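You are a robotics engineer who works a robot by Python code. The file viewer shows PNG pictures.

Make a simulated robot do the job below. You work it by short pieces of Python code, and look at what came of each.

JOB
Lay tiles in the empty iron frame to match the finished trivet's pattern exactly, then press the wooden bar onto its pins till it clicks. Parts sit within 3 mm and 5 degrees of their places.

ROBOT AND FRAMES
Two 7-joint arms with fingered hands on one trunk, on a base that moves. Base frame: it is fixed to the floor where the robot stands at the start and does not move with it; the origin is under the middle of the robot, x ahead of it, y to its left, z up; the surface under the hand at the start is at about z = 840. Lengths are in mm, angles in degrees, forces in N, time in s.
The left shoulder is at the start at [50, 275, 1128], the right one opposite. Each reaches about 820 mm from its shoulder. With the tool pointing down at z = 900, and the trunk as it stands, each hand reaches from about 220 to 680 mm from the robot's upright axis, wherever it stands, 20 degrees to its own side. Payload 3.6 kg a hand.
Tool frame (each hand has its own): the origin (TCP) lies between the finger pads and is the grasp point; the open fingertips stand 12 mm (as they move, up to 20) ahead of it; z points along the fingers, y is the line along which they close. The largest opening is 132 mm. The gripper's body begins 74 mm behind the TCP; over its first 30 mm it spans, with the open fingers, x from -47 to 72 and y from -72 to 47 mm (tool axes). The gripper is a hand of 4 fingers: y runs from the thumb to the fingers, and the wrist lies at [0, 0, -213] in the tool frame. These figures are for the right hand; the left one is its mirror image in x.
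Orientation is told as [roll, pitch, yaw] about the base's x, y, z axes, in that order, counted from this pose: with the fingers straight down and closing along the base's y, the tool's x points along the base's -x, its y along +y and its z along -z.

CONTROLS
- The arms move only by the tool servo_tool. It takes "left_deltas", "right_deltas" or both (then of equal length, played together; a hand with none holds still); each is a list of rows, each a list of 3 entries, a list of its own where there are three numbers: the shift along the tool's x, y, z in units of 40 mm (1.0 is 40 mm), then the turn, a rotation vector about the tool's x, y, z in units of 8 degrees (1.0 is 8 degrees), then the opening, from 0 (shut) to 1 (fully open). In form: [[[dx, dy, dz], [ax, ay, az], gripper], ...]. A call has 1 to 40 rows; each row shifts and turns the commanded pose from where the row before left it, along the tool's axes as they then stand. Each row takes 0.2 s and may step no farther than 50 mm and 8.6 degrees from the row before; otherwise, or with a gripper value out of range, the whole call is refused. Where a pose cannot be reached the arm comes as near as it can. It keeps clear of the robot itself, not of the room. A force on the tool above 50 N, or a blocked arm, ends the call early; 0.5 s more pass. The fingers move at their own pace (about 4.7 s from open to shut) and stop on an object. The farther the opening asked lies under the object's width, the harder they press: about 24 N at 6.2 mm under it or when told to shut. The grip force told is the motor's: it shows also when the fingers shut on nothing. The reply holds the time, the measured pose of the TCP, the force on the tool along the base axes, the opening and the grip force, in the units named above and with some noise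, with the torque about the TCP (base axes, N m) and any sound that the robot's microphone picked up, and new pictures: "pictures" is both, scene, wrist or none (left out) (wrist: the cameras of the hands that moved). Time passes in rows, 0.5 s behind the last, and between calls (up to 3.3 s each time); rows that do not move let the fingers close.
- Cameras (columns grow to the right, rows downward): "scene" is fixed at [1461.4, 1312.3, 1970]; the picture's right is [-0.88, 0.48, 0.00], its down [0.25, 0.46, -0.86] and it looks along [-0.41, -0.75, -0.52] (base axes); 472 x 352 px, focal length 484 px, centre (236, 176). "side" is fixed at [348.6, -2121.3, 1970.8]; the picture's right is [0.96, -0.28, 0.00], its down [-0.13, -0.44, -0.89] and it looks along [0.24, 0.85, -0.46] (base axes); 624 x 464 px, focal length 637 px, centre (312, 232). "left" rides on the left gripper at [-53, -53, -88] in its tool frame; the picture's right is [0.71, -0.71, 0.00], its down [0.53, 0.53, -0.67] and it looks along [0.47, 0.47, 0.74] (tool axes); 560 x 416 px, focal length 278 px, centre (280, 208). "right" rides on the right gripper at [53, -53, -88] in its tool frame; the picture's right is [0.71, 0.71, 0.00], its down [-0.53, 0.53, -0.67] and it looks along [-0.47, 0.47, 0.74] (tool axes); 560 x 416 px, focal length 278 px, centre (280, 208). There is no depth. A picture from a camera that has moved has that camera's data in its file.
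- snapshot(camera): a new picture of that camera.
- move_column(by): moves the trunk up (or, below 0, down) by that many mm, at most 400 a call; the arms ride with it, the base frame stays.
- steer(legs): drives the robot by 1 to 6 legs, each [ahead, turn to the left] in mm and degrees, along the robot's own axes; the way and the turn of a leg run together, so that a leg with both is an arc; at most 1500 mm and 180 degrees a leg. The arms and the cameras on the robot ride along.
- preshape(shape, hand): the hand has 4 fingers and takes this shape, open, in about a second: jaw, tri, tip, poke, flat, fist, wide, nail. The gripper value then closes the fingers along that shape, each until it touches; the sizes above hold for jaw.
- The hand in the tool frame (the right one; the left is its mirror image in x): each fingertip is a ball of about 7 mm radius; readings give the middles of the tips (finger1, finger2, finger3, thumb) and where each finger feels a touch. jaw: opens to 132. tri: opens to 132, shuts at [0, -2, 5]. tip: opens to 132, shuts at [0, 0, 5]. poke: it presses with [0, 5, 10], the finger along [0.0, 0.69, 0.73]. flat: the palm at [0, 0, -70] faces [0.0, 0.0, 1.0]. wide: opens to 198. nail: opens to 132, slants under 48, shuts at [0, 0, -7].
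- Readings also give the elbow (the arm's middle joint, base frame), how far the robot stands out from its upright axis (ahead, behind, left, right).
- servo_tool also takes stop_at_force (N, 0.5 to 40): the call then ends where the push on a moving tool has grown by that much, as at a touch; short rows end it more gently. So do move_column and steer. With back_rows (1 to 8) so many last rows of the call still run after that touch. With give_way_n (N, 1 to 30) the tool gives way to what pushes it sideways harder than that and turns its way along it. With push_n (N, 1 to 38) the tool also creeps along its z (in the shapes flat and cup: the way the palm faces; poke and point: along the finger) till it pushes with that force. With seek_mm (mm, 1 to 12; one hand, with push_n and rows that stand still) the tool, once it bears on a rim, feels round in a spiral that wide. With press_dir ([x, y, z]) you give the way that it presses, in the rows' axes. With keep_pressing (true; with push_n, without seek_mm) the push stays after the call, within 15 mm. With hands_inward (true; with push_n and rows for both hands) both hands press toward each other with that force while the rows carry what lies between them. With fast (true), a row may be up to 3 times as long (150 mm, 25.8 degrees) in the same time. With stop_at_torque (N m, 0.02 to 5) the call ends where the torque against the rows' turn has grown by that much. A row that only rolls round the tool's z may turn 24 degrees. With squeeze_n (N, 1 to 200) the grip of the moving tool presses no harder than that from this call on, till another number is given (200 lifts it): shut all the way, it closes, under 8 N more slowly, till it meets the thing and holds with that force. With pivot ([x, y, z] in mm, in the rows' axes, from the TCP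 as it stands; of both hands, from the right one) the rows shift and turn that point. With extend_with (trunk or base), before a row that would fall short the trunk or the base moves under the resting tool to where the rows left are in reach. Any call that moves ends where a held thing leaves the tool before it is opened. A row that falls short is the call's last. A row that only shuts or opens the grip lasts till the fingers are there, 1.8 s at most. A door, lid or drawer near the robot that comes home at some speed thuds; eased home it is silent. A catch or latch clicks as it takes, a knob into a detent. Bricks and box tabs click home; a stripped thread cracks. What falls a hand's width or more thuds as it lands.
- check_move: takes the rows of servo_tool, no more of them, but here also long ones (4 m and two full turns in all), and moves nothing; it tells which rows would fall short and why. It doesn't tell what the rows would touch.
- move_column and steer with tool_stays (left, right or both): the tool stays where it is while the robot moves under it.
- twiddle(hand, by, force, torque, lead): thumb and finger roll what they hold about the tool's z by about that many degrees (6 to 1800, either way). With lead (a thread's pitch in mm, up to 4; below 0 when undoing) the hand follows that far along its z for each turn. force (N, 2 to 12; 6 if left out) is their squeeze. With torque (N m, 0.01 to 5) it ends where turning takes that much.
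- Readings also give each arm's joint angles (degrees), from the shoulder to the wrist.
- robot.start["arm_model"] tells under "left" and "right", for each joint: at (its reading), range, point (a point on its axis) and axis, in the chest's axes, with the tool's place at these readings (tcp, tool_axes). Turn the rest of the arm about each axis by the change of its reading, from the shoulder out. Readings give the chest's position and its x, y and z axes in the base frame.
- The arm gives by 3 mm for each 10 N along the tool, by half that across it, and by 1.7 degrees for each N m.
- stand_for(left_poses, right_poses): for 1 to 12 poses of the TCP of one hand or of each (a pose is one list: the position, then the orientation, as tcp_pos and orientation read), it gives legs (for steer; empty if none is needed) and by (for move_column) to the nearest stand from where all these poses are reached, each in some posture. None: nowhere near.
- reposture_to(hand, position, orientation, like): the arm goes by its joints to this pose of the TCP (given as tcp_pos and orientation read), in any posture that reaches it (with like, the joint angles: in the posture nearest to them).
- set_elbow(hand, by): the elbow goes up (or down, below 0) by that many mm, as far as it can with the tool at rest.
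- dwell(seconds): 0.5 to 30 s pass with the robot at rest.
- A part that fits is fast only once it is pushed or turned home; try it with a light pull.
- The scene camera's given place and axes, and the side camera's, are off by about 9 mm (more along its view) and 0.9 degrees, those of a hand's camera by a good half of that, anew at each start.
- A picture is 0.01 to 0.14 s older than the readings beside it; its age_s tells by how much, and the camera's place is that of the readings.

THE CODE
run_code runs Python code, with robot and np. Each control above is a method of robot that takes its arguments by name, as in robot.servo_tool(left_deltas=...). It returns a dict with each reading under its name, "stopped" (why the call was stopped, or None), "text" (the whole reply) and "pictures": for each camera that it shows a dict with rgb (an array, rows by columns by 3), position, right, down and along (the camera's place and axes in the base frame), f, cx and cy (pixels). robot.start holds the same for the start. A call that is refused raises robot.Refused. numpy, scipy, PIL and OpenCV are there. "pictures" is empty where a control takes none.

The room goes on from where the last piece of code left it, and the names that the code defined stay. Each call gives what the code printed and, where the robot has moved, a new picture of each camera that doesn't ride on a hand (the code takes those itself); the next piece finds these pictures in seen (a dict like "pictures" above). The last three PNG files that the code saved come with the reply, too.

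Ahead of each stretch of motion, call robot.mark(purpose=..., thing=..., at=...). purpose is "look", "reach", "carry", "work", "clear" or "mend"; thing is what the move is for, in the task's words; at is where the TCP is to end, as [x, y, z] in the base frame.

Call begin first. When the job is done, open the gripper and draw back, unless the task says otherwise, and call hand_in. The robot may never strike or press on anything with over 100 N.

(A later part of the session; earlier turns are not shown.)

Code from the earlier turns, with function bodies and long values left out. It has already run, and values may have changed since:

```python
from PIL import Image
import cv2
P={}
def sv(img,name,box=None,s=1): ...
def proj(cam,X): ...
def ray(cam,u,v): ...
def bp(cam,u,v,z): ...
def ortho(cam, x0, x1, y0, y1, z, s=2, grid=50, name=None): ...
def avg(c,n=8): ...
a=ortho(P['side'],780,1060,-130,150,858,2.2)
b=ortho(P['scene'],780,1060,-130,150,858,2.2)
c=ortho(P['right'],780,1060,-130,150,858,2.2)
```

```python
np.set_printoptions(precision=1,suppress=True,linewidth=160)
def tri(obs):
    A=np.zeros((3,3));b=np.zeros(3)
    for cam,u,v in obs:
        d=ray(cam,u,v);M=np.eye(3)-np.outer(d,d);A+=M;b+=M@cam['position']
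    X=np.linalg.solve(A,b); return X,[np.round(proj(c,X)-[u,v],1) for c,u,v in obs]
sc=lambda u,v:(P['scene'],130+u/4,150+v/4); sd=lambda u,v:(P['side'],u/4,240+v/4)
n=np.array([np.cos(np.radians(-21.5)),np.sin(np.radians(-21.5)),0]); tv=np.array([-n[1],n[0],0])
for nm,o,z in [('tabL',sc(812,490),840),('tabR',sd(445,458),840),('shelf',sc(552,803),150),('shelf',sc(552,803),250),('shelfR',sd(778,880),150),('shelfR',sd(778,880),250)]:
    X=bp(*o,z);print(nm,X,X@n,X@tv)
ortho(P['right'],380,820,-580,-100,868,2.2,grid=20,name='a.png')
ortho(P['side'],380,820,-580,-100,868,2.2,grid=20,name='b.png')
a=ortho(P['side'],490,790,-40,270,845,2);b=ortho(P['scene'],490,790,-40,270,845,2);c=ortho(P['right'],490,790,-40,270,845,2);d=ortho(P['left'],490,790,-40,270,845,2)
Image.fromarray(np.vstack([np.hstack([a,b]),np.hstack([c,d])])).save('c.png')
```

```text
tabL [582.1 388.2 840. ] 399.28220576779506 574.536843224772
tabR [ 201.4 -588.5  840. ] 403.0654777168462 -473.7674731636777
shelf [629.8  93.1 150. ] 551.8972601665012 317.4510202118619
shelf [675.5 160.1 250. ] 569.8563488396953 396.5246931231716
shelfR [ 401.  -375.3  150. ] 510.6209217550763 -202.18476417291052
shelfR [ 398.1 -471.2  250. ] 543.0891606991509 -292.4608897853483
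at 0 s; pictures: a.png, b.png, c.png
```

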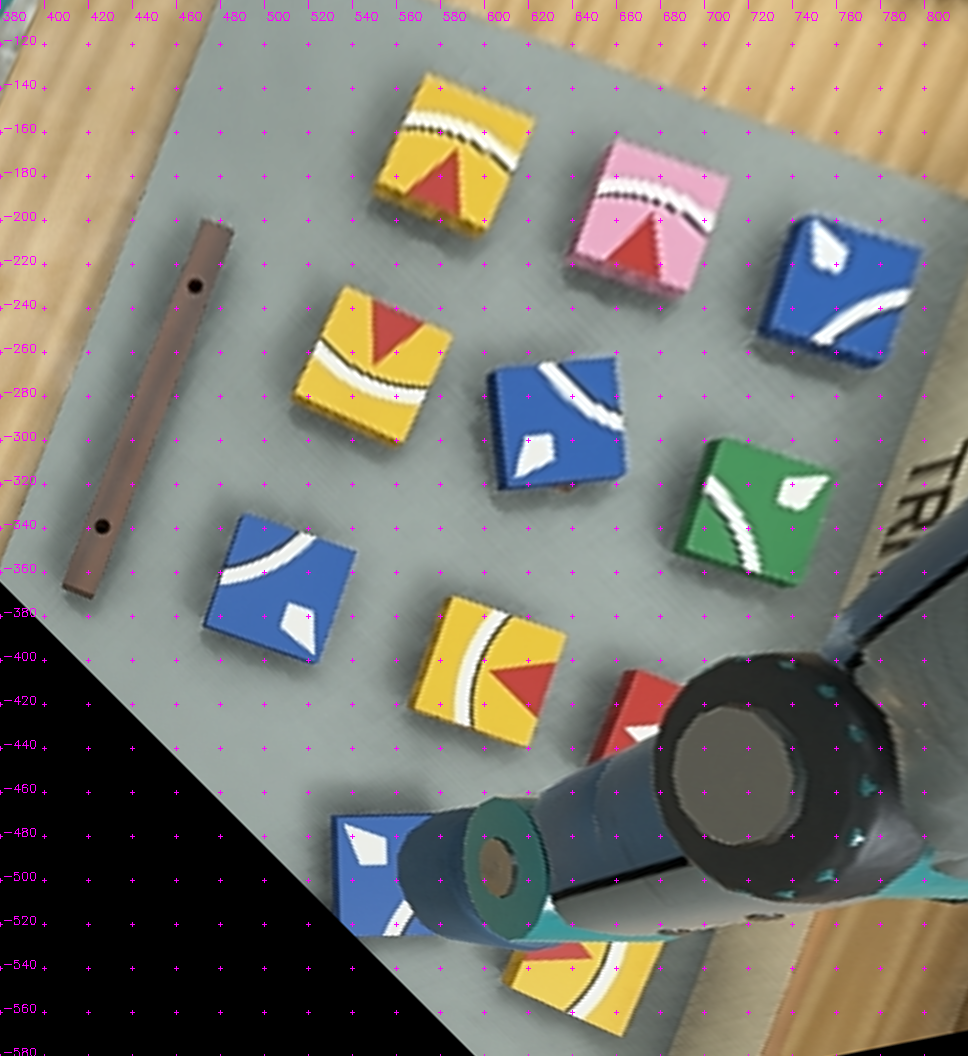

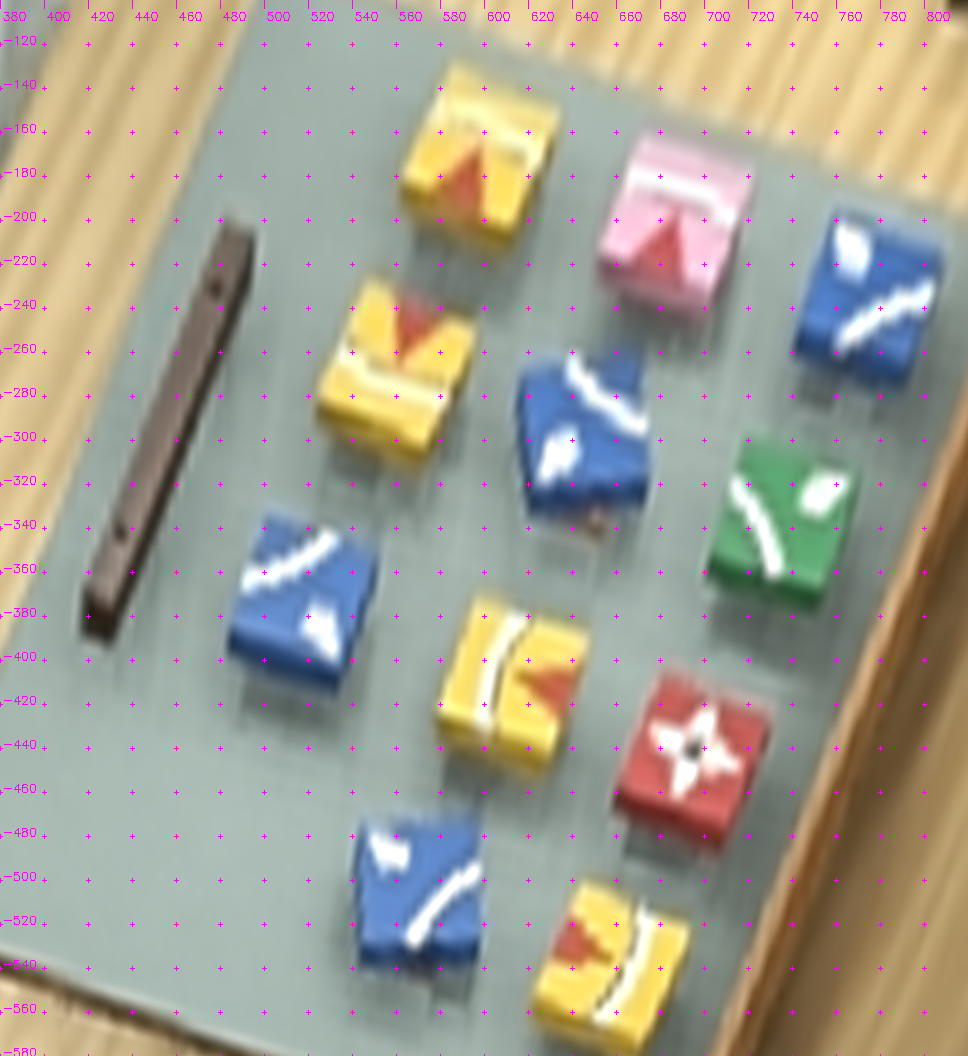

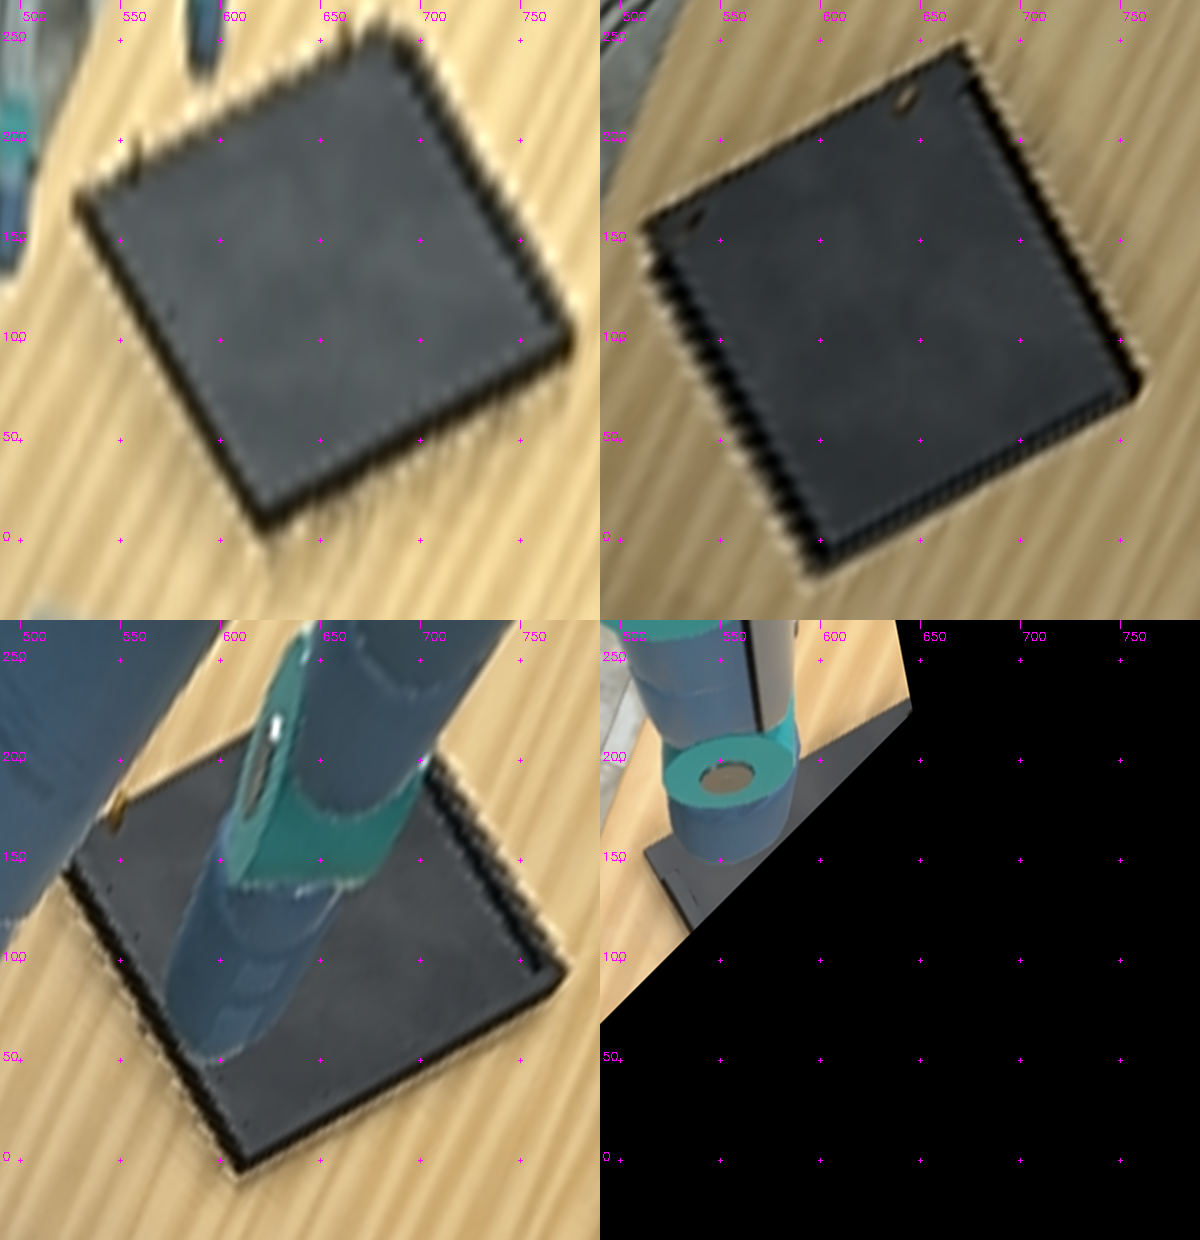

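```python
from scipy.spatial.transform import Rotation as Rot
from scipy.optimize import least_squares
R0=np.diag([-1.,1,-1])
def Rm(o): return Rot.from_euler('xyz',o,degrees=True).as_matrix()@R0
def eul(R): return Rot.from_matrix(R@R0.T).as_euler('xyz',degrees=True)
def Rz(a): return Rot.from_euler('z',a,degrees=True).as_matrix()
AM=robot.start['arm_model']
def fk(h,q):
    m=AM[h];R=np.eye(3);t=np.zeros(3);pts=[]
    for i in range(7):
        p=np.array(m['point'][i]);pts.append(R@p+t)
        Ri=Rot.from_rotvec(np.radians(q[i]-m['at'][i])*np.array(m['axis'][i])).as_matrix()
        t=R@(p-Ri@p)+t;R=R@Ri
    return R@np.array(m['tcp'])+t,R@np.array(m['tool_axes']).T,pts
T0={'Y1':(586,-169,68),'Y2':(549,-266,-114),'Y3':(603,-405,161),'Y4':(646,-535,-24),'B1':(764,-231,118),'B2':(634,-292,-130),'B3':(507,-367,-64),'B4':(558,-498,135),'R':(685,-440,-21)}
poses=[[x,y,868,0,0,100] for x,y,a in T0.values()]+[[660,215,860,0,0,120],[720,95,850,0,0,210],[447,-285,860,0,0,100]]
print(robot.stand_for(right_poses=poses))
m=AM['right'];pp=np.array(m['point']);print(np.linalg.norm(pp[3]-pp[1]),np.linalg.norm(pp[5]-pp[3]))
for q4 in [2,20,30,45]:
    q=list(m['at']);q[3]=q4;pt=fk('right',q)[2];print(q4,np.linalg.norm(pt[5]-pt[1]))
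W=np.array(poses)[:,:2]
for L,th in [(150,0),(180,0),(180,10),(180,20),(190,25),(200,30),(200,20),(160,20),(160,30)]:
    t=np.radians(th)+1e-9; b=np.array([L/t*np.sin(t),L/t*(1-np.cos(t)),0]); sh=b+Rz(th)@[50,-275,0]
    print(L,th,b,'u',b@n,'corner',(b+Rz(th)@[250,-215,0])@n,'strut',(b+Rz(th)@[140,-170,0])@n,'chest',(b+Rz(th)@[160,-220,0])@n,sh,np.linalg.norm(W-sh[:2],axis=1).round())
```

```text
{'stopped': None, 'text': 'legs: [[0.0, 26.6], [335.4, 0.0], [0.0, -26.6]]\nby: 100.0', 'legs': [[0.0, 26.6], [335.4, 0.0], [0.0, -26.6]], 'by': 100.0, 'pictures': {}}
313.43793644037413 289.4553678894209
2 600.9853145913008
20 601.0894212077435
30 594.7473051512044
45 576.7860057730113
150 0 [150.   0.   0.] u 139.56263519730368 corner 450.9647909385337 strut 332.1263032579177 chest 369.05971595377304 [ 200. -275.    0.] [400. 349. 423. 516. 566. 434. 320. 422. 512. 672. 638. 247.]
180 0 [180.   0.   0.] u 167.47516223676442 corner 478.87731797799444 strut 360.0388302973784 chest 396.97224299323375 [ 230. -275.    0.] [371. 319. 395. 491. 536. 404. 292. 397. 484. 652. 614. 217.]
180 10 [179.1  15.7   0. ] u 160.8838034371061 corner 486.3810359395582 strut 369.07818244839035 chest 412.25591397126965 [ 276.1 -246.5    0. ] [319. 274. 363. 469. 488. 361. 260. 378. 452. 600. 560. 175.]
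180 20 [176.4  31.1   0. ] u 152.69722830138875 corner 482.3994688650228 strut 370.19643740852445 chest 418.30655423509137 [ 317.4 -210.2    0. ] [272. 238. 346. 462. 447. 327. 246. 375. 434. 546. 505. 150.]
190 25 [184.   40.8   0. ] u 156.2705657086105 corner 484.3146993996909 strut 375.9538493778249 chest 425.9896594423144 [ 345.6 -187.3    0. ] [241. 218. 337. 460. 421. 307. 242. 376. 423. 511. 469. 141.]
200 30 [191.   51.2   0. ] u 158.9411394174687 corner 482.8305523001426 strut 379.13657521164583 chest 430.7172757870189 [ 371.8 -162.     0. ] [214. 205. 335. 463. 398. 293. 246. 384. 419. 475. 433. 144.]
200 20 [196.   34.6   0. ] u 169.66358700154308 corner 499.36582756517714 strut 387.1627961086787 chest 435.27291293524564 [ 337.  -206.8    0. ] [252. 220. 332. 451. 428. 309. 234. 366. 419. 531. 488. 135.]
160 20 [156.8  27.6   0. ] u 135.73086960123445 corner 465.4331101648686 strut 353.2300787083701 chest 401.34019553493704 [ 297.8 -213.7    0. ] [292. 257. 360. 474. 467. 345. 259. 385. 448. 561. 523. 165.]
160 30 [152.8  40.9   0. ] u 127.15291153397496 corner 451.04232441664885 strut 347.34834732815204 chest 398.92904790352515 [ 333.6 -172.2    0. ] [252. 235. 356. 479. 434. 323. 261. 396. 442. 506. 470. 160.]
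at 0 s; pictures: scene, side
```

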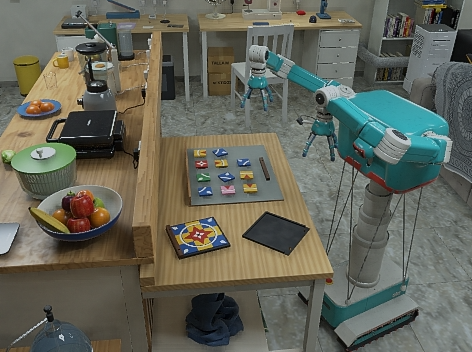

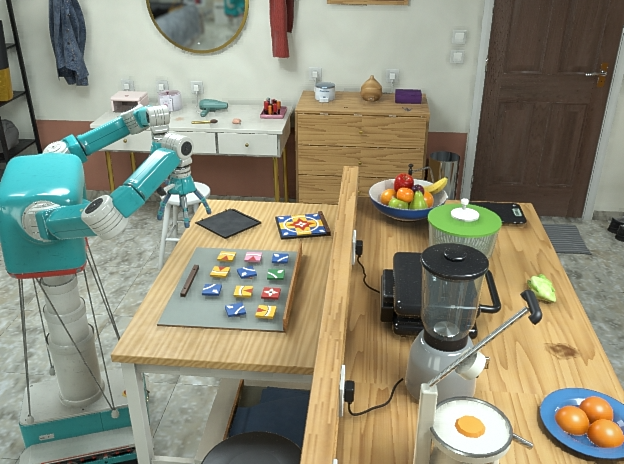

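```python
def bpy(cam,u,v,y):
    d=ray(cam,u,v); return cam['position']+d*(y-cam['position'][1])/d[1]
for nm,o,y in [('rim rear',sd(62,152),-200),('rim front',sd(305,135),-200),('rim front2',sd(342,108),-160),('strutFR foot',sd(460,690),-165),('strutFL',sd(478,395),110),('strutFL top',sd(352,10),60),
               ('L rim front',sc(1060,172),200),('L rim rear',sc(1225,115),200)]:
    print(nm,bpy(*o,y))
print(tri([sc(872,605),(P['left'],651/2,142/2)]))
def rel(p,b):
    q=Rz(-b[2])@(np.array(p[:3],float)-[b[0],b[1],0]); return [*q,0,0,((p[5]-b[2]+180)%360)-180]
for b in [(176,31,20),(200,90,10),(200,100,15),(210,110,0),(220,130,5),(190,70,15)]:
    r=robot.stand_for(right_poses=[rel(p,b) for p in poses]); r2=robot.stand_for(right_poses=[rel(p,b) for p in poses[:-1]]);print(b,np.array([b[0],b[1],0])@n,r['legs'],r['by'],r2['legs'],r2['by'])
```

```text
rim rear [ -78.8 -200.   910. ]
rim front [ 102.2 -200.   895.6]
rim front2 [ 129.6 -160.   893.9]
strutFR foot [ 136.8 -165.   258.9]
strutFL [176.4 110.  395.5]
strutFL top [129.1  60.  872.2]
L rim front [131.8 200.  912.4]
L rim rear [-101.1  200.   910.5]
(array([175. ,  90.2, 236.2]), [array([ 0.1, -0. ]), array([-0. , -0.2])])
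(176, 31, 20) 152.3919539363831 [[0.0, 45.0], [106.1, 0.0], [0.0, -45.0]] 100.0 [[0.0, 45.0], [106.1, 0.0], [0.0, -45.0]] 0.0
(200, 90, 10) 153.09840319121815 [[225.0, 0.0]] 200.0 [[0.0, 15.0]] 0.0
(200, 100, 15) 149.4333909239752 [[0.0, 15.0]] 100.0 [] 0.0
(210, 110, 0) 155.07255433655246 [[0.0, 45.0], [106.1, 0.0], [0.0, -45.0]] 0.0 [[0.0, 15.0]] 0.0
(220, 130, 5) 157.04670548188676 [[0.0, 15.0]] 100.0 [[0.0, 15.0]] 0.0
(190, 70, 15) 151.12425204588385 [[150.0, 0.0]] 200.0 [[75.0, 0.0]] 100.0
at 0 s; pictures: scene, side
```

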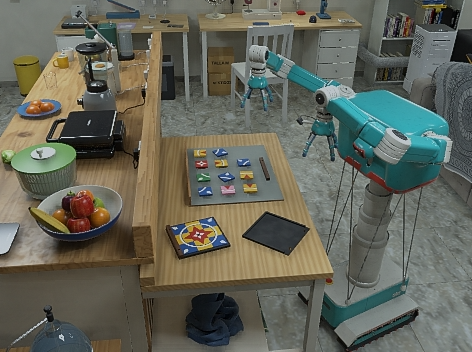

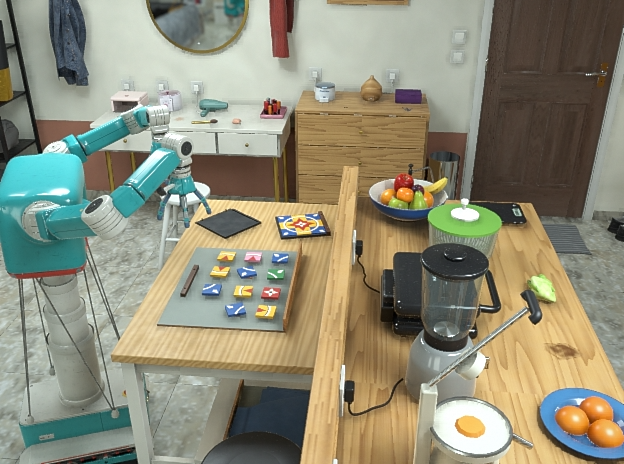

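```python
from collections import OrderedDict
def fkfast(h,q):
    return fk(h,q)
CH0=(np.array(robot.start['chest position']),np.array(robot.start['chest axes']).T)
def chest_for(b,dz=0): return (np.array([b[0],b[1],dz])+Rz(b[2])@CH0[0],Rz(b[2])@CH0[1])
def ik(h,p,R,ch,q0=None,w=0.02):
    m=AM[h];rg=np.array(m['range']);mid=rg.mean(1);half=(rg[:,1]-rg[:,0])/2
    pc=ch[1].T@(np.array(p)-ch[0]);Rc=ch[1].T@R
    q0=np.clip(np.array(m['at'] if q0 is None else q0,float),rg[:,0]+1,rg[:,1]-1)
    lo=rg[:,0].copy();hi=rg[:,1].copy();lo[6]=-999;hi[6]=999
    def f(q):
        a,Rr,_=fk(h,q);return np.r_[a-pc,300*Rot.from_matrix(Rr@Rc.T).as_rotvec(),w*(q-q0)[:6]]
    s=least_squares(f,q0,bounds=(lo,hi),max_nfev=60);a,Rr,pts=fk(h,s.x)
    return s.x,np.linalg.norm(s.fun[:6]),ch[0]+ch[1]@pts[3]
for b in [(250,130,15),(270,160,15),(250,130,20),(240,110,25),(270,160,10)]:
  for dz in [0,80]:
    r=robot.stand_for(right_poses=[rel([p[0],p[1],p[2]-dz,0,0,p[5]],b) for p in poses]);print(b,dz,np.array([b[0],b[1],0])@n,r['legs'],r['by'])
b=(260,145,15);ch=chest_for(b,50)
for p in poses:
    print(p,*ik('right',p[:3],Rm(p[3:]),ch,[60,50,-50,90,-50,90,0]))
```

```text
(250, 130, 15) 0 184.9592325213475 [[0.0, 15.0]] 100.0
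(250, 130, 15) 80 184.9592325213475 [[0.0, -45.0], [106.1, 0.0], [0.0, 45.0]] 100.0
(270, 160, 15) 0 192.57254707925907 [] 100.0
(270, 160, 15) 80 192.57254707925907 [] 0.0
(250, 130, 20) 0 184.9592325213475 [] 100.0
(250, 130, 20) 80 184.9592325213475 [[0.0, -45.0], [106.1, 0.0], [0.0, 45.0]] 100.0
(240, 110, 25) 0 182.9850813760132 [[0.0, -45.0], [106.1, 0.0], [0.0, 45.0]] 200.0
(240, 110, 25) 80 182.9850813760132 [[0.0, -45.0], [106.1, 0.0], [0.0, 45.0]] 100.0
(270, 160, 10) 0 192.57254707925907 [] 100.0
(270, 160, 10) 80 192.57254707925907 [] 0.0
[586, -169, 868, 0, 0, 100] [  -4.7   93.7  -14.   144.  -105.1   74.6   59.4] 0.10015136568472233 [ 463.  -417.2 1164.8]
[549, -266, 868, 0, 0, 100] [  39.9  125.2  -84.2  143.8 -103.8   41.    41.2] 0.023843432060981436 [ 411.8 -391.6 1302.7]
[603, -405, 868, 0, 0, 100] [ 37.6 124.6 -86.8 114.  -69.6  38.4  -5.5] 0.015685137168148015 [ 414.8 -392.3 1300.4]
[646, -535, 868, 0, 0, 100] [ 31.  113.2 -84.1  77.3 -44.7  49.2 -39.3] 0.011091743255230343 [ 454.3 -403.7 1253.5]
[764, -231, 868, 0, 0, 100] [ 43.   91.3 -56.9 104.8 -90.   70.8  30. ] 0.009000910546170308 [ 537.  -383.5 1175.7]
[634, -292, 868, 0, 0, 100] [ 39.1 116.8 -73.9 126.5 -88.   47.8  27.3] 0.016883700285579162 [ 446.1 -398.4 1273.6]
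[507, -367, 868, 0, 0, 100] [ 38.1 135.4 -99.1 132.9 -85.8  27.4   5.2] 0.022803908714988906 [ 369.9 -374.2 1335.7]
[558, -498, 868, 0, 0, 100] [ 36.  125.9 -98.3 100.1 -46.5  35.6 -38.4] 0.014040716235768455 [ 406.4 -391.9 1303.5]
[685, -440, 868, 0, 0, 100] [ 35.6 113.1 -76.3  93.  -63.4  49.9 -13.1] 0.011840844905472924 [ 458.1 -401.6 1256.4]
[660, 215, 860, 0, 0, 120] [  76.7   26.6  -75.6   97.5 -102.9   86.1   70.4] 0.005890017111596541 [ 683.9  -72.3 1098.8]
[720, 95, 850, 0, 0, 210] [  66.9   45.9  -69.8  105.1 -104.6   85.9  -33.5] 0.006516398096812953 [ 674.3 -189.4 1090.9]
[447, -285, 860, 0, 0, 100] [ -15.6  135.8  -63.3  144.  -164.     6.9   93.5] 32.07841255038243 [ 472.8 -338.  1350.5]
at 0 s; pictures: scene, side
```

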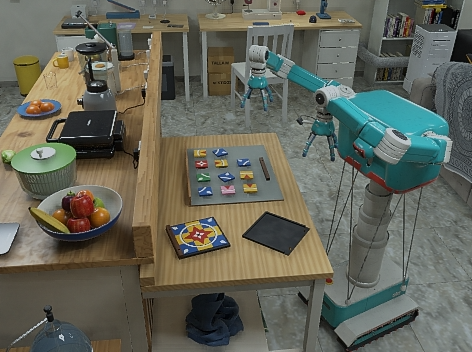

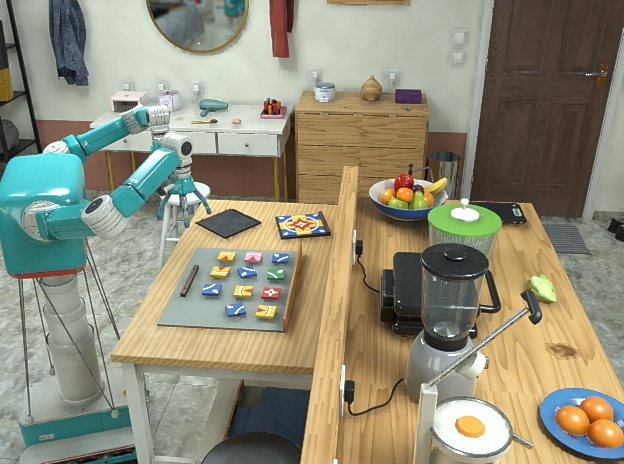

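```python
def torows(p0,Ra,pl,gs):
    rows=[];p=np.array(p0,float);R=Ra
    for (q,Q),g in zip(pl,gs):
        d=R.T@(np.array(q)-p);w=np.degrees(Rot.from_matrix(R.T@Q).as_rotvec())
        rows.append([list(map(float,d/40)),list(map(float,w/8)),float(g)]);p=np.array(q,float);R=Q
    return rows
S=robot.start
def chk(b,dz,wps):
    pl=[];y0=S['right_orientation'][2];pp=np.array(S['right_tcp_pos'])
    for x,y,z,yaw in wps:
        q=Rz(-b[2])@(np.array([x,y,z-dz],float)-[b[0],b[1],0]);y1=yaw-b[2]
        for s in (1/3,2/3,1): pl.append((pp+(q-pp)*s,Rm([0,0,y0+(y1-y0)*s])))
        y0=y1;pp=q
    r=robot.check_move(right_deltas=torows(S['right_tcp_pos'],Rm(S['right_orientation']),pl,[1]*len(pl)));return r
for b,dz in [((270,180,8),110),((250,160,8),110),((255,175,12),120)]:
    print(b,np.array([b[0],b[1],0])@n)
    print(chk(b,dz,[(764,-231,868,73),(646,-535,868,66),(586,-169,915,68),(720,95,850,210),(670,190,850,120),(560,145,900,120),(447,-285,900,70),(596,192,900,30)])['text'])
ps=np.array([robot.snapshot(camera='right')['pictures']['right']['position'] for i in range(6)]);print(ps)
```

```text
(270, 180, 8) 185.24252254477312
right hand would fall short: row 19, 20, 21, 22, 23 (row 19: joint 4 at its end (1 is at the shoulder); short by 35.0 mm and 4.0 degrees; another posture of the arm reaches the last pose; with extend_with the robot looks for a place from which the rows are in reach)
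right fingertips at the last pose, as now bent (base frame): [[256.0, -61.0, 786.0], [296.0, 33.0, 786.0], [389.0, -7.0, 786.0], [350.0, -102.0, 786.0]]
(250, 160, 8) 173.96419571961857
right hand would fall short: row 20, 21, 22, 23 (row 20: joint 4, 6 at its end (1 is at the shoulder); short by 144.0 mm and 16.0 degrees; another posture of the arm reaches the last pose; with extend_with the robot looks for a place from which the rows are in reach)
right fingertips at the last pose, as now bent (base frame): [[278.0, -44.0, 786.0], [318.0, 50.0, 786.0], [412.0, 10.0, 786.0], [372.0, -85.0, 786.0]]
(255, 175, 12) 173.11876515866422
right hand would fall short: row 19, 20, 21, 22, 23 (row 19: joint 4, 6 at its end (1 is at the shoulder); short by 27.0 mm and 3.0 degrees; another posture of the arm reaches the last pose; with extend_with the robot looks for a place from which the rows are in reach)
right fingertips at the last pose, as now bent (base frame): [[267.0, -77.0, 776.0], [313.0, 14.0, 776.0], [404.0, -33.0, 776.0], [358.0, -124.0, 776.0]]
[[ 392.4 -422.4 1229.5]
 [ 392.4 -422.4 1229.5]
 [ 392.4 -422.4 1229.5]
 [ 392.4 -422.4 1229.5]
 [ 392.4 -422.4 1229.5]
 [ 392.4 -422.4 1229.5]]
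at 0 s; pictures: scene, side
```

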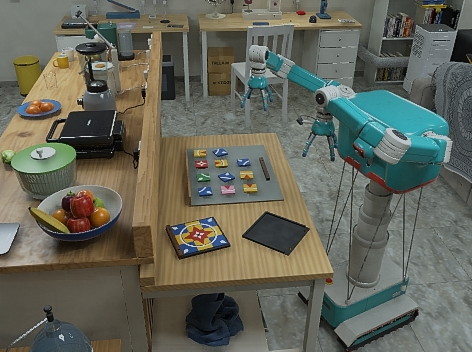

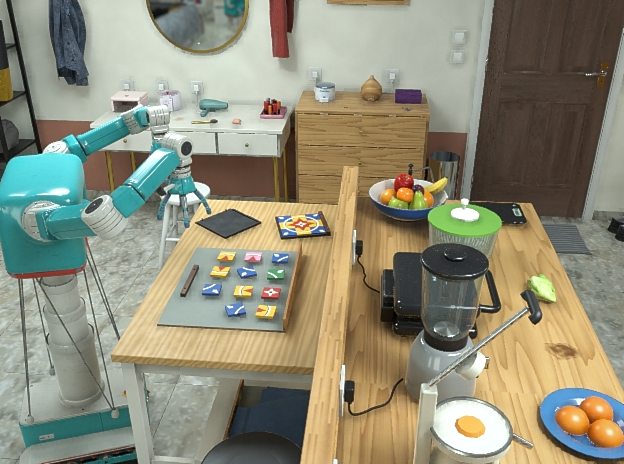

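```python
import itertools
B=(262,175,8);DZ=110;ch=chest_for(B,DZ)
FC=np.array([641,114.]);FA=30
def slotxy(i,j): return FC+(Rz(FA)@[56*i,56*j,0])[:2]
slotdir={s:FA+np.degrees(np.arctan2(s[1],s[0])) for s in itertools.product((-1,0,1),repeat=2)}
def ycen(xy):
    q,e,_=ik('right',[*xy,865],Rm([0,0,120]),ch,[50,70,-60,100,-80,70,0]);return 120+q[6]
yc={k:ycen(v[:2]) for k,v in T0.items()};yc.update({s:ycen(slotxy(*s)) for s in slotdir});print({k:round(v) for k,v in yc.items()})
def opts(t,s):
    out=[]
    axes='b' if s[0]==0 else ('a' if s[1]==1 else 'ab')
    for ax in axes:
        for py in ([30,210] if ax=='b' else [120,300]):
            if abs(py-yc[s])>150: continue
            ds=[slotdir[s]-T0[t][2]+360*k for k in (-1,0,1)] if t!='R' else [FA-T0[t][2]+90*k for k in range(-3,4)]
            for d in ds:
                gy=py-d
                if abs(gy-yc[t])>150: continue
                if t in('B1','R','Y4') and abs(((gy-69)+90)%180-90)>20: continue
                out.append((ax,gy,py))
    return out
res=[]
Ys=['Y1','Y2','Y3','Y4'];Bs=['B1','B2','B3','B4']
O={(t,s):opts(t,s) for t in T0 for s in slotdir}
for o in itertools.product((1,-1),repeat=3):
    order=[(x,j) for j,sg in zip((-1,0,1),o) for x in (sg,-sg,0)]
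    for yp in itertools.permutations(Ys):
        for bq in itertools.permutations(Bs):
            yi=iter(yp);bi=iter(bq);st=[(0,8,[])]
            for s in order:
                t='R' if s==(0,0) else next(bi) if s[0]*s[1] else next(yi)
                st=[min([(c+abs(gy-y)+abs(py-gy),py,h+[(t,s,ax,round(gy),py)]) for c,y,h in st],key=lambda z:z[0]) for ax,gy,py in O[t,s]]
                if not st:break
            if st:res.append(min(st,key=lambda z:z[0]))
res.sort(key=lambda z:z[0])
for r in res[:8]:print(round(r[0]),r[2])
for s in slotdir:
    print(s,[(t,[(a,round(g),p) for a,g,p in O[t,s]]) for t in T0 if (t[0]=='R')==(s==(0,0)) and (t[0]=='B')==(s[0]*s[1]!=0)])
```

```text
{'Y1': 156, 'Y2': 140, 'Y3': 96, 'Y4': 63, 'B1': 123, 'B2': 125, 'B3': 111, 'B4': 65, 'R': 86, (-1, -1): 182, (-1, 0): 192, (-1, 1): 200, (0, -1): 176, (0, 0): 184, (0, 1): 192, (1, -1): 169, (1, 0): 177, (1, 1): 183}
1014 [('B3', (1, -1), 'a', 71, 120), ('B2', (-1, -1), 'a', 95, 120), ('Y2', (0, -1), 'b', 156, 210), ('Y1', (1, 0), 'a', 158, 120), ('Y3', (-1, 0), 'a', 71, 120), ('R', (0, 0), 'b', 69, 210), ('B4', (1, 1), 'a', 180, 120), ('B1', (-1, 1), 'a', 73, 120), ('Y4', (0, 1), 'b', 66, 210)]
1014 [('B3', (1, -1), 'a', 71, 120), ('B2', (-1, -1), 'a', 95, 120), ('Y2', (0, -1), 'b', 156, 210), ('Y4', (1, 0), 'a', 66, 120), ('Y3', (-1, 0), 'a', 71, 120), ('R', (0, 0), 'b', 69, 210), ('B4', (1, 1), 'a', 180, 120), ('B1', (-1, 1), 'a', 73, 120), ('Y1', (0, 1), 'b', 158, 210)]
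1014 [('B3', (1, -1), 'a', 71, 120), ('B2', (-1, -1), 'a', 95, 120), ('Y2', (0, -1), 'b', 156, 210), ('Y3', (-1, 0), 'b', 161, 210), ('Y1', (1, 0), 'a', 158, 120), ('R', (0, 0), 'b', 69, 210), ('B4', (1, 1), 'a', 180, 120), ('B1', (-1, 1), 'a', 73, 120), ('Y4', (0, 1), 'b', 66, 210)]
1014 [('B3', (1, -1), 'a', 71, 120), ('B2', (-1, -1), 'a', 95, 120), ('Y2', (0, -1), 'b', 156, 210), ('Y3', (-1, 0), 'a', 71, 120), ('Y4', (1, 0), 'a', 66, 120), ('R', (0, 0), 'b', 69, 210), ('B4', (1, 1), 'a', 180, 120), ('B1', (-1, 1), 'a', 73, 120), ('Y1', (0, 1), 'b', 158, 210)]
1014 [('B3', (1, -1), 'a', 71, 120), ('B2', (-1, -1), 'a', 95, 120), ('Y3', (0, -1), 'b', 71, 210), ('Y2', (-1, 0), 'a', 156, 120), ('Y4', (1, 0), 'a', 66, 120), ('R', (0, 0), 'b', 69, 210), ('B4', (1, 1), 'a', 180, 120), ('B1', (-1, 1), 'a', 73, 120), ('Y1', (0, 1), 'b', 158, 210)]
1040 [('B3', (1, -1), 'a', 71, 120), ('B2', (-1, -1), 'a', 95, 120), ('Y4', (0, -1), 'b', 66, 30), ('Y2', (-1, 0), 'a', 156, 120), ('Y3', (1, 0), 'b', 161, 30), ('R', (0, 0), 'b', 69, 210), ('B4', (1, 1), 'a', 180, 120), ('B1', (-1, 1), 'a', 73, 120), ('Y1', (0, 1), 'b', 158, 210)]
1052 [('B2', (1, -1), 'a', 5, 120), ('B3', (-1, -1), 'a', 161, 120), ('Y2', (0, -1), 'b', 156, 210), ('Y1', (1, 0), 'a', 158, 120), ('Y3', (-1, 0), 'a', 71, 120), ('R', (0, 0), 'b', 69, 210), ('B4', (1, 1), 'a', 180, 120), ('B1', (-1, 1), 'a', 73, 120), ('Y4', (0, 1), 'b', 66, 210)]
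1052 [('B2', (1, -1), 'a', 5, 120), ('B3', (-1, -1), 'a', 161, 120), ('Y2', (0, -1), 'b', 156, 210), ('Y4', (1, 0), 'a', 66, 120), ('Y3', (-1, 0), 'a', 71, 120), ('R', (0, 0), 'b', 69, 210), ('B4', (1, 1), 'a', 180, 120), ('B1', (-1, 1), 'a', 73, 120), ('Y1', (0, 1), 'b', 158, 210)]
(-1, -1) [('B1', [('b', 73, 210)]), ('B2', [('a', 95, 120), ('b', 185, 210)]), ('B3', [('a', 161, 120), ('a', -19, 300), ('b', 251, 210)]), ('B4', [('a', 0, 120), ('a', 180, 300), ('b', 90, 210)])]
(-1, 0) [('Y1', [('a', 158, 300), ('b', 68, 210)]), ('Y2', [('a', 156, 120), ('b', 246, 210)]), ('Y3', [('a', 71, 120), ('b', 161, 210)]), ('Y4', [('a', 66, 300)])]
(-1, 1) [('B1', [('a', 73, 120), ('a', 253, 300)]), ('B2', [('a', 185, 120), ('a', 5, 300)]), ('B3', [('a', 251, 120), ('a', 71, 300)]), ('B4', [('a', 90, 120)])]
(0, -1) [('Y1', [('b', 158, 30)]), ('Y2', [('b', 156, 210)]), ('Y3', [('b', 71, 210)]), ('Y4', [('b', 66, 30)])]
(0, 0) [('R', [('b', 69, 210)])]
(0, 1) [('Y1', [('b', 158, 210)]), ('Y2', []), ('Y3', []), ('Y4', [('b', 66, 210)])]
(1, -1) [('B1', [('a', 253, 120), ('a', 73, 300)]), ('B2', [('a', 5, 120), ('a', 185, 300), ('b', 95, 210)]), ('B3', [('a', 71, 120), ('a', 251, 300), ('b', -19, 30), ('b', 161, 210)]), ('B4', [('a', 90, 300), ('b', 180, 30), ('b', 0, 210)])]
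(1, 0) [('Y1', [('a', 158, 120), ('b', 68, 30), ('b', 248, 210)]), ('Y2', [('a', 156, 300), ('b', 246, 30), ('b', 66, 210)]), ('Y3', [('a', 71, 300), ('b', 161, 30), ('b', -19, 210)]), ('Y4', [('a', 66, 120)])]
(1, 1) [('B1', []), ('B2', [('a', 95, 300)]), ('B3', [('a', -19, 120), ('a', 161, 300)]), ('B4', [('a', 180, 120), ('a', 0, 300)])]
at 0 s; pictures: none, as the robot has not moved
```

```python
def endpose(legs):
    p=np.array([2.4,-0.4]);h=np.radians(-0.2)
    for L,t in legs:
        t=np.radians(t)+1e-9;p=p+L/t*np.array([np.sin(h+t)-np.sin(h),np.cos(h)-np.cos(h+t)]);h+=t
    return np.r_[p,np.degrees(h)]
mk=lambda x:[[40,float(x[0])],[float(x[1]),0],[40,float(x[2])]]
s=least_squares(lambda x:endpose(mk(x))-B,[38,250,-30]);legs=mk(s.x);print(legs)
robot.mark(purpose='reach',thing='tiles',at=[755,-128,1144])
r=robot.move_column(by=110,tool_stays='right');print(r['stopped'])
r=robot.steer(legs=legs);print(r['text'])
r=robot.preshape(shape='tip',hand='right');print(r['text']);S=r
V=[]
def shot(tag,n=4,save='r.png'):
    p=avg('right',n);p['tag']=tag;p['S']={k:v for k,v in S.items() if k!='pictures'};V.append(p)
    if save: sv(p['rgb'],save,s=2)
    return p
shot('stand')
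```

```text
[[40, 38.24678850815846], [239.2876194488094, 0], [40, -29.851704323016868]]
None
t: 7.6
left_tcp_pos: [659.2, 315.9, 1219.1]
left_orientation: [0.0, 0.0, 9.7]
left_contact_force: [0.2, 0.4, 0.1]
left_wrist_torque: [-0.01, 0.04, -0.02]
left_finger_gap: 131.9
left_grasp_force: 0.1
left_shape: jaw
left_fingertips: [[-71.9, 0.5, 4.4], [-0.5, 73.1, 5.5], [73.2, 0.0, 5.5], [-0.7, -73.4, 5.9]]
left_joint angles: [104.0, 35.1, -59.8, 87.6, -72.5, 107.2, -10.9]
left_elbow: [535.5, 560.7, 1339.4]
right_tcp_pos: [762.3, -98.6, 1143.0]
right_orientation: [0.0, 0.1, 9.9]
right_contact_force: [-0.3, -0.4, 0.4]
right_wrist_torque: [0.02, 0.0, 0.0]
right_finger_gap: 131.9
right_grasp_force: 0.1
right_shape: jaw
right_fingertips: [[72.1, -0.2, 4.1], [0.1, 71.9, 4.4], [-71.7, -0.1, 5.6], [0.0, -73.5, 5.0]]
right_joint angles: [82.7, 79.3, -62.1, 99.6, -76.4, 100.4, 130.5]
right_elbow: [559.6, -296.8, 1299.1]
trunk travel left (down, up): [-490.0, 185.0]
robot x, y, heading: [262.8, 192.4, 10.1]
stands out: [527.0, 261.0, 384.0, 600.0]
chest position: [262.9, 192.4, 1213.7]
chest axes: [[0.9851, 0.1712, -0.0132], [-0.1712, 0.9852, -0.0001], [0.013, 0.0023, 0.9999]]
t: 8.5
left_tcp_pos: [659.2, 315.9, 1219.3]
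left_orientation: [0.0, 0.0, 9.7]
left_contact_force: [0.0, 0.4, 0.7]
left_wrist_torque: [0.03, 0.0, -0.01]
left_finger_gap: 131.9
left_grasp_force: 0.0
left_shape: jaw
left_fingertips: [[-71.9, 0.5, 4.4], [-0.5, 73.1, 5.5], [73.2, 0.0, 5.5], [-0.7, -73.4, 5.9]]
left_joint angles: [104.0, 35.1, -59.8, 87.5, -72.5, 107.2, -10.9]
left_elbow: [535.5, 560.7, 1339.4]
right_tcp_pos: [762.2, -98.7, 1143.2]
right_orientation: [0.0, 0.1, 9.9]
right_contact_force: [-0.2, 0.1, 0.4]
right_wrist_torque: [0.0, -0.03, 0.0]
right_finger_gap: 132.0
right_grasp_force: 0.1
right_shape: tip
right_fingertips: [[95.3, 0.5, -8.2], [0.1, 71.9, 4.4], [-94.5, -0.3, -8.6], [0.0, -73.5, 5.0]]
right_joint angles: [82.6, 79.3, -62.1, 99.6, -76.4, 100.4, 130.6]
right_elbow: [560.4, -297.7, 1298.7]
trunk travel left (down, up): [-490.0, 185.0]
robot x, y, heading: [263.2, 192.5, 10.1]
stands out: [550.0, 260.0, 384.0, 600.0]
chest position: [262.8, 192.3, 1213.8]
chest axes: [[0.9852, 0.1712, -0.0128], [-0.1712, 0.9852, 0.0], [0.0126, 0.0022, 0.9999]]
at 9 s; pictures: scene, side, r.png
```

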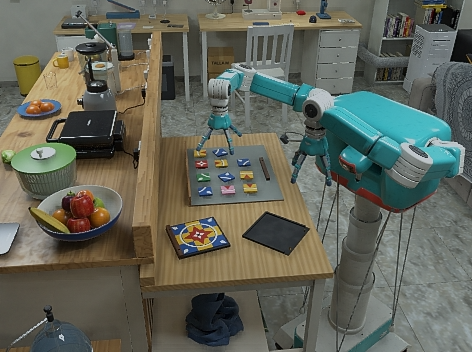

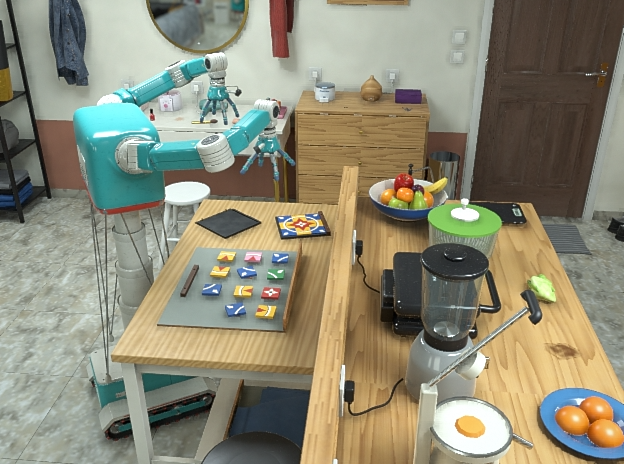

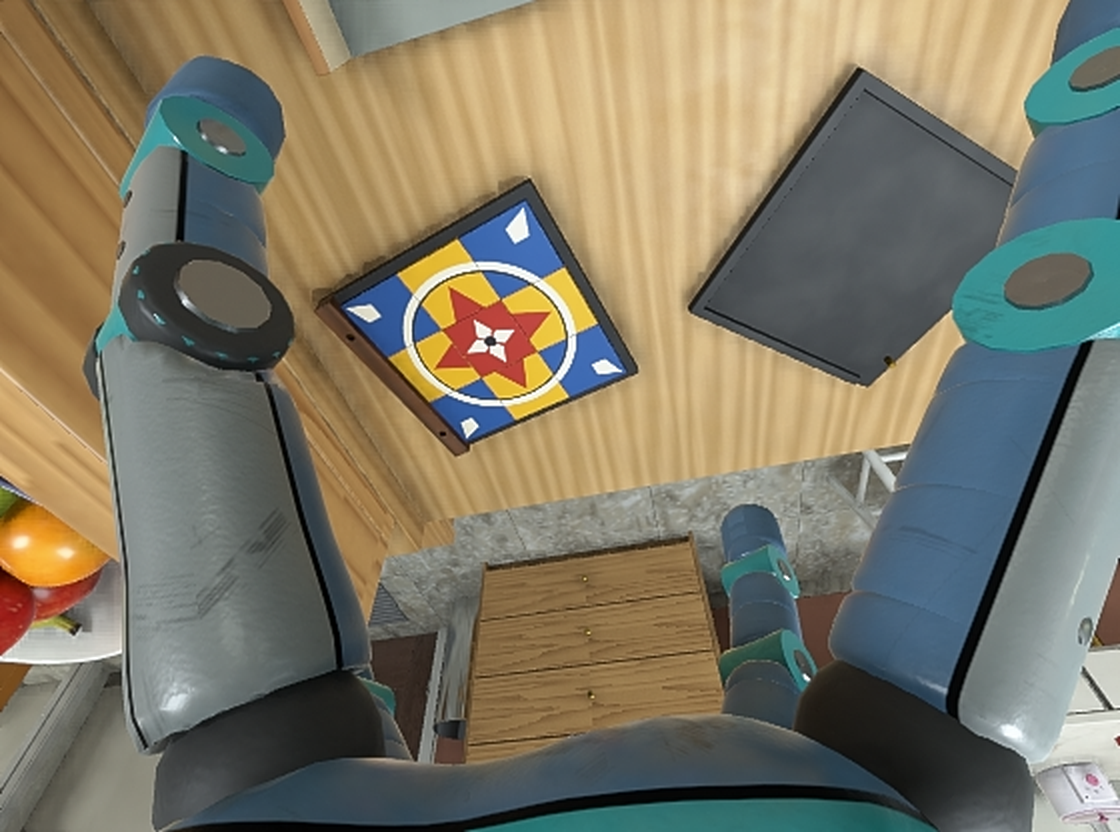

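```python
v=V[-1]
ortho(v,790,1040,-120,130,855,4,grid=20,name='a.png')
ortho(v,500,790,-30,260,846,4,grid=20,name='b.png')
P2={c:avg(c) for c in ['scene','side','left']}
sv(P2['left']['rgb'],'c.png',s=1.5)
```

```text
at 9 s; pictures: a.png, b.png, c.png
```

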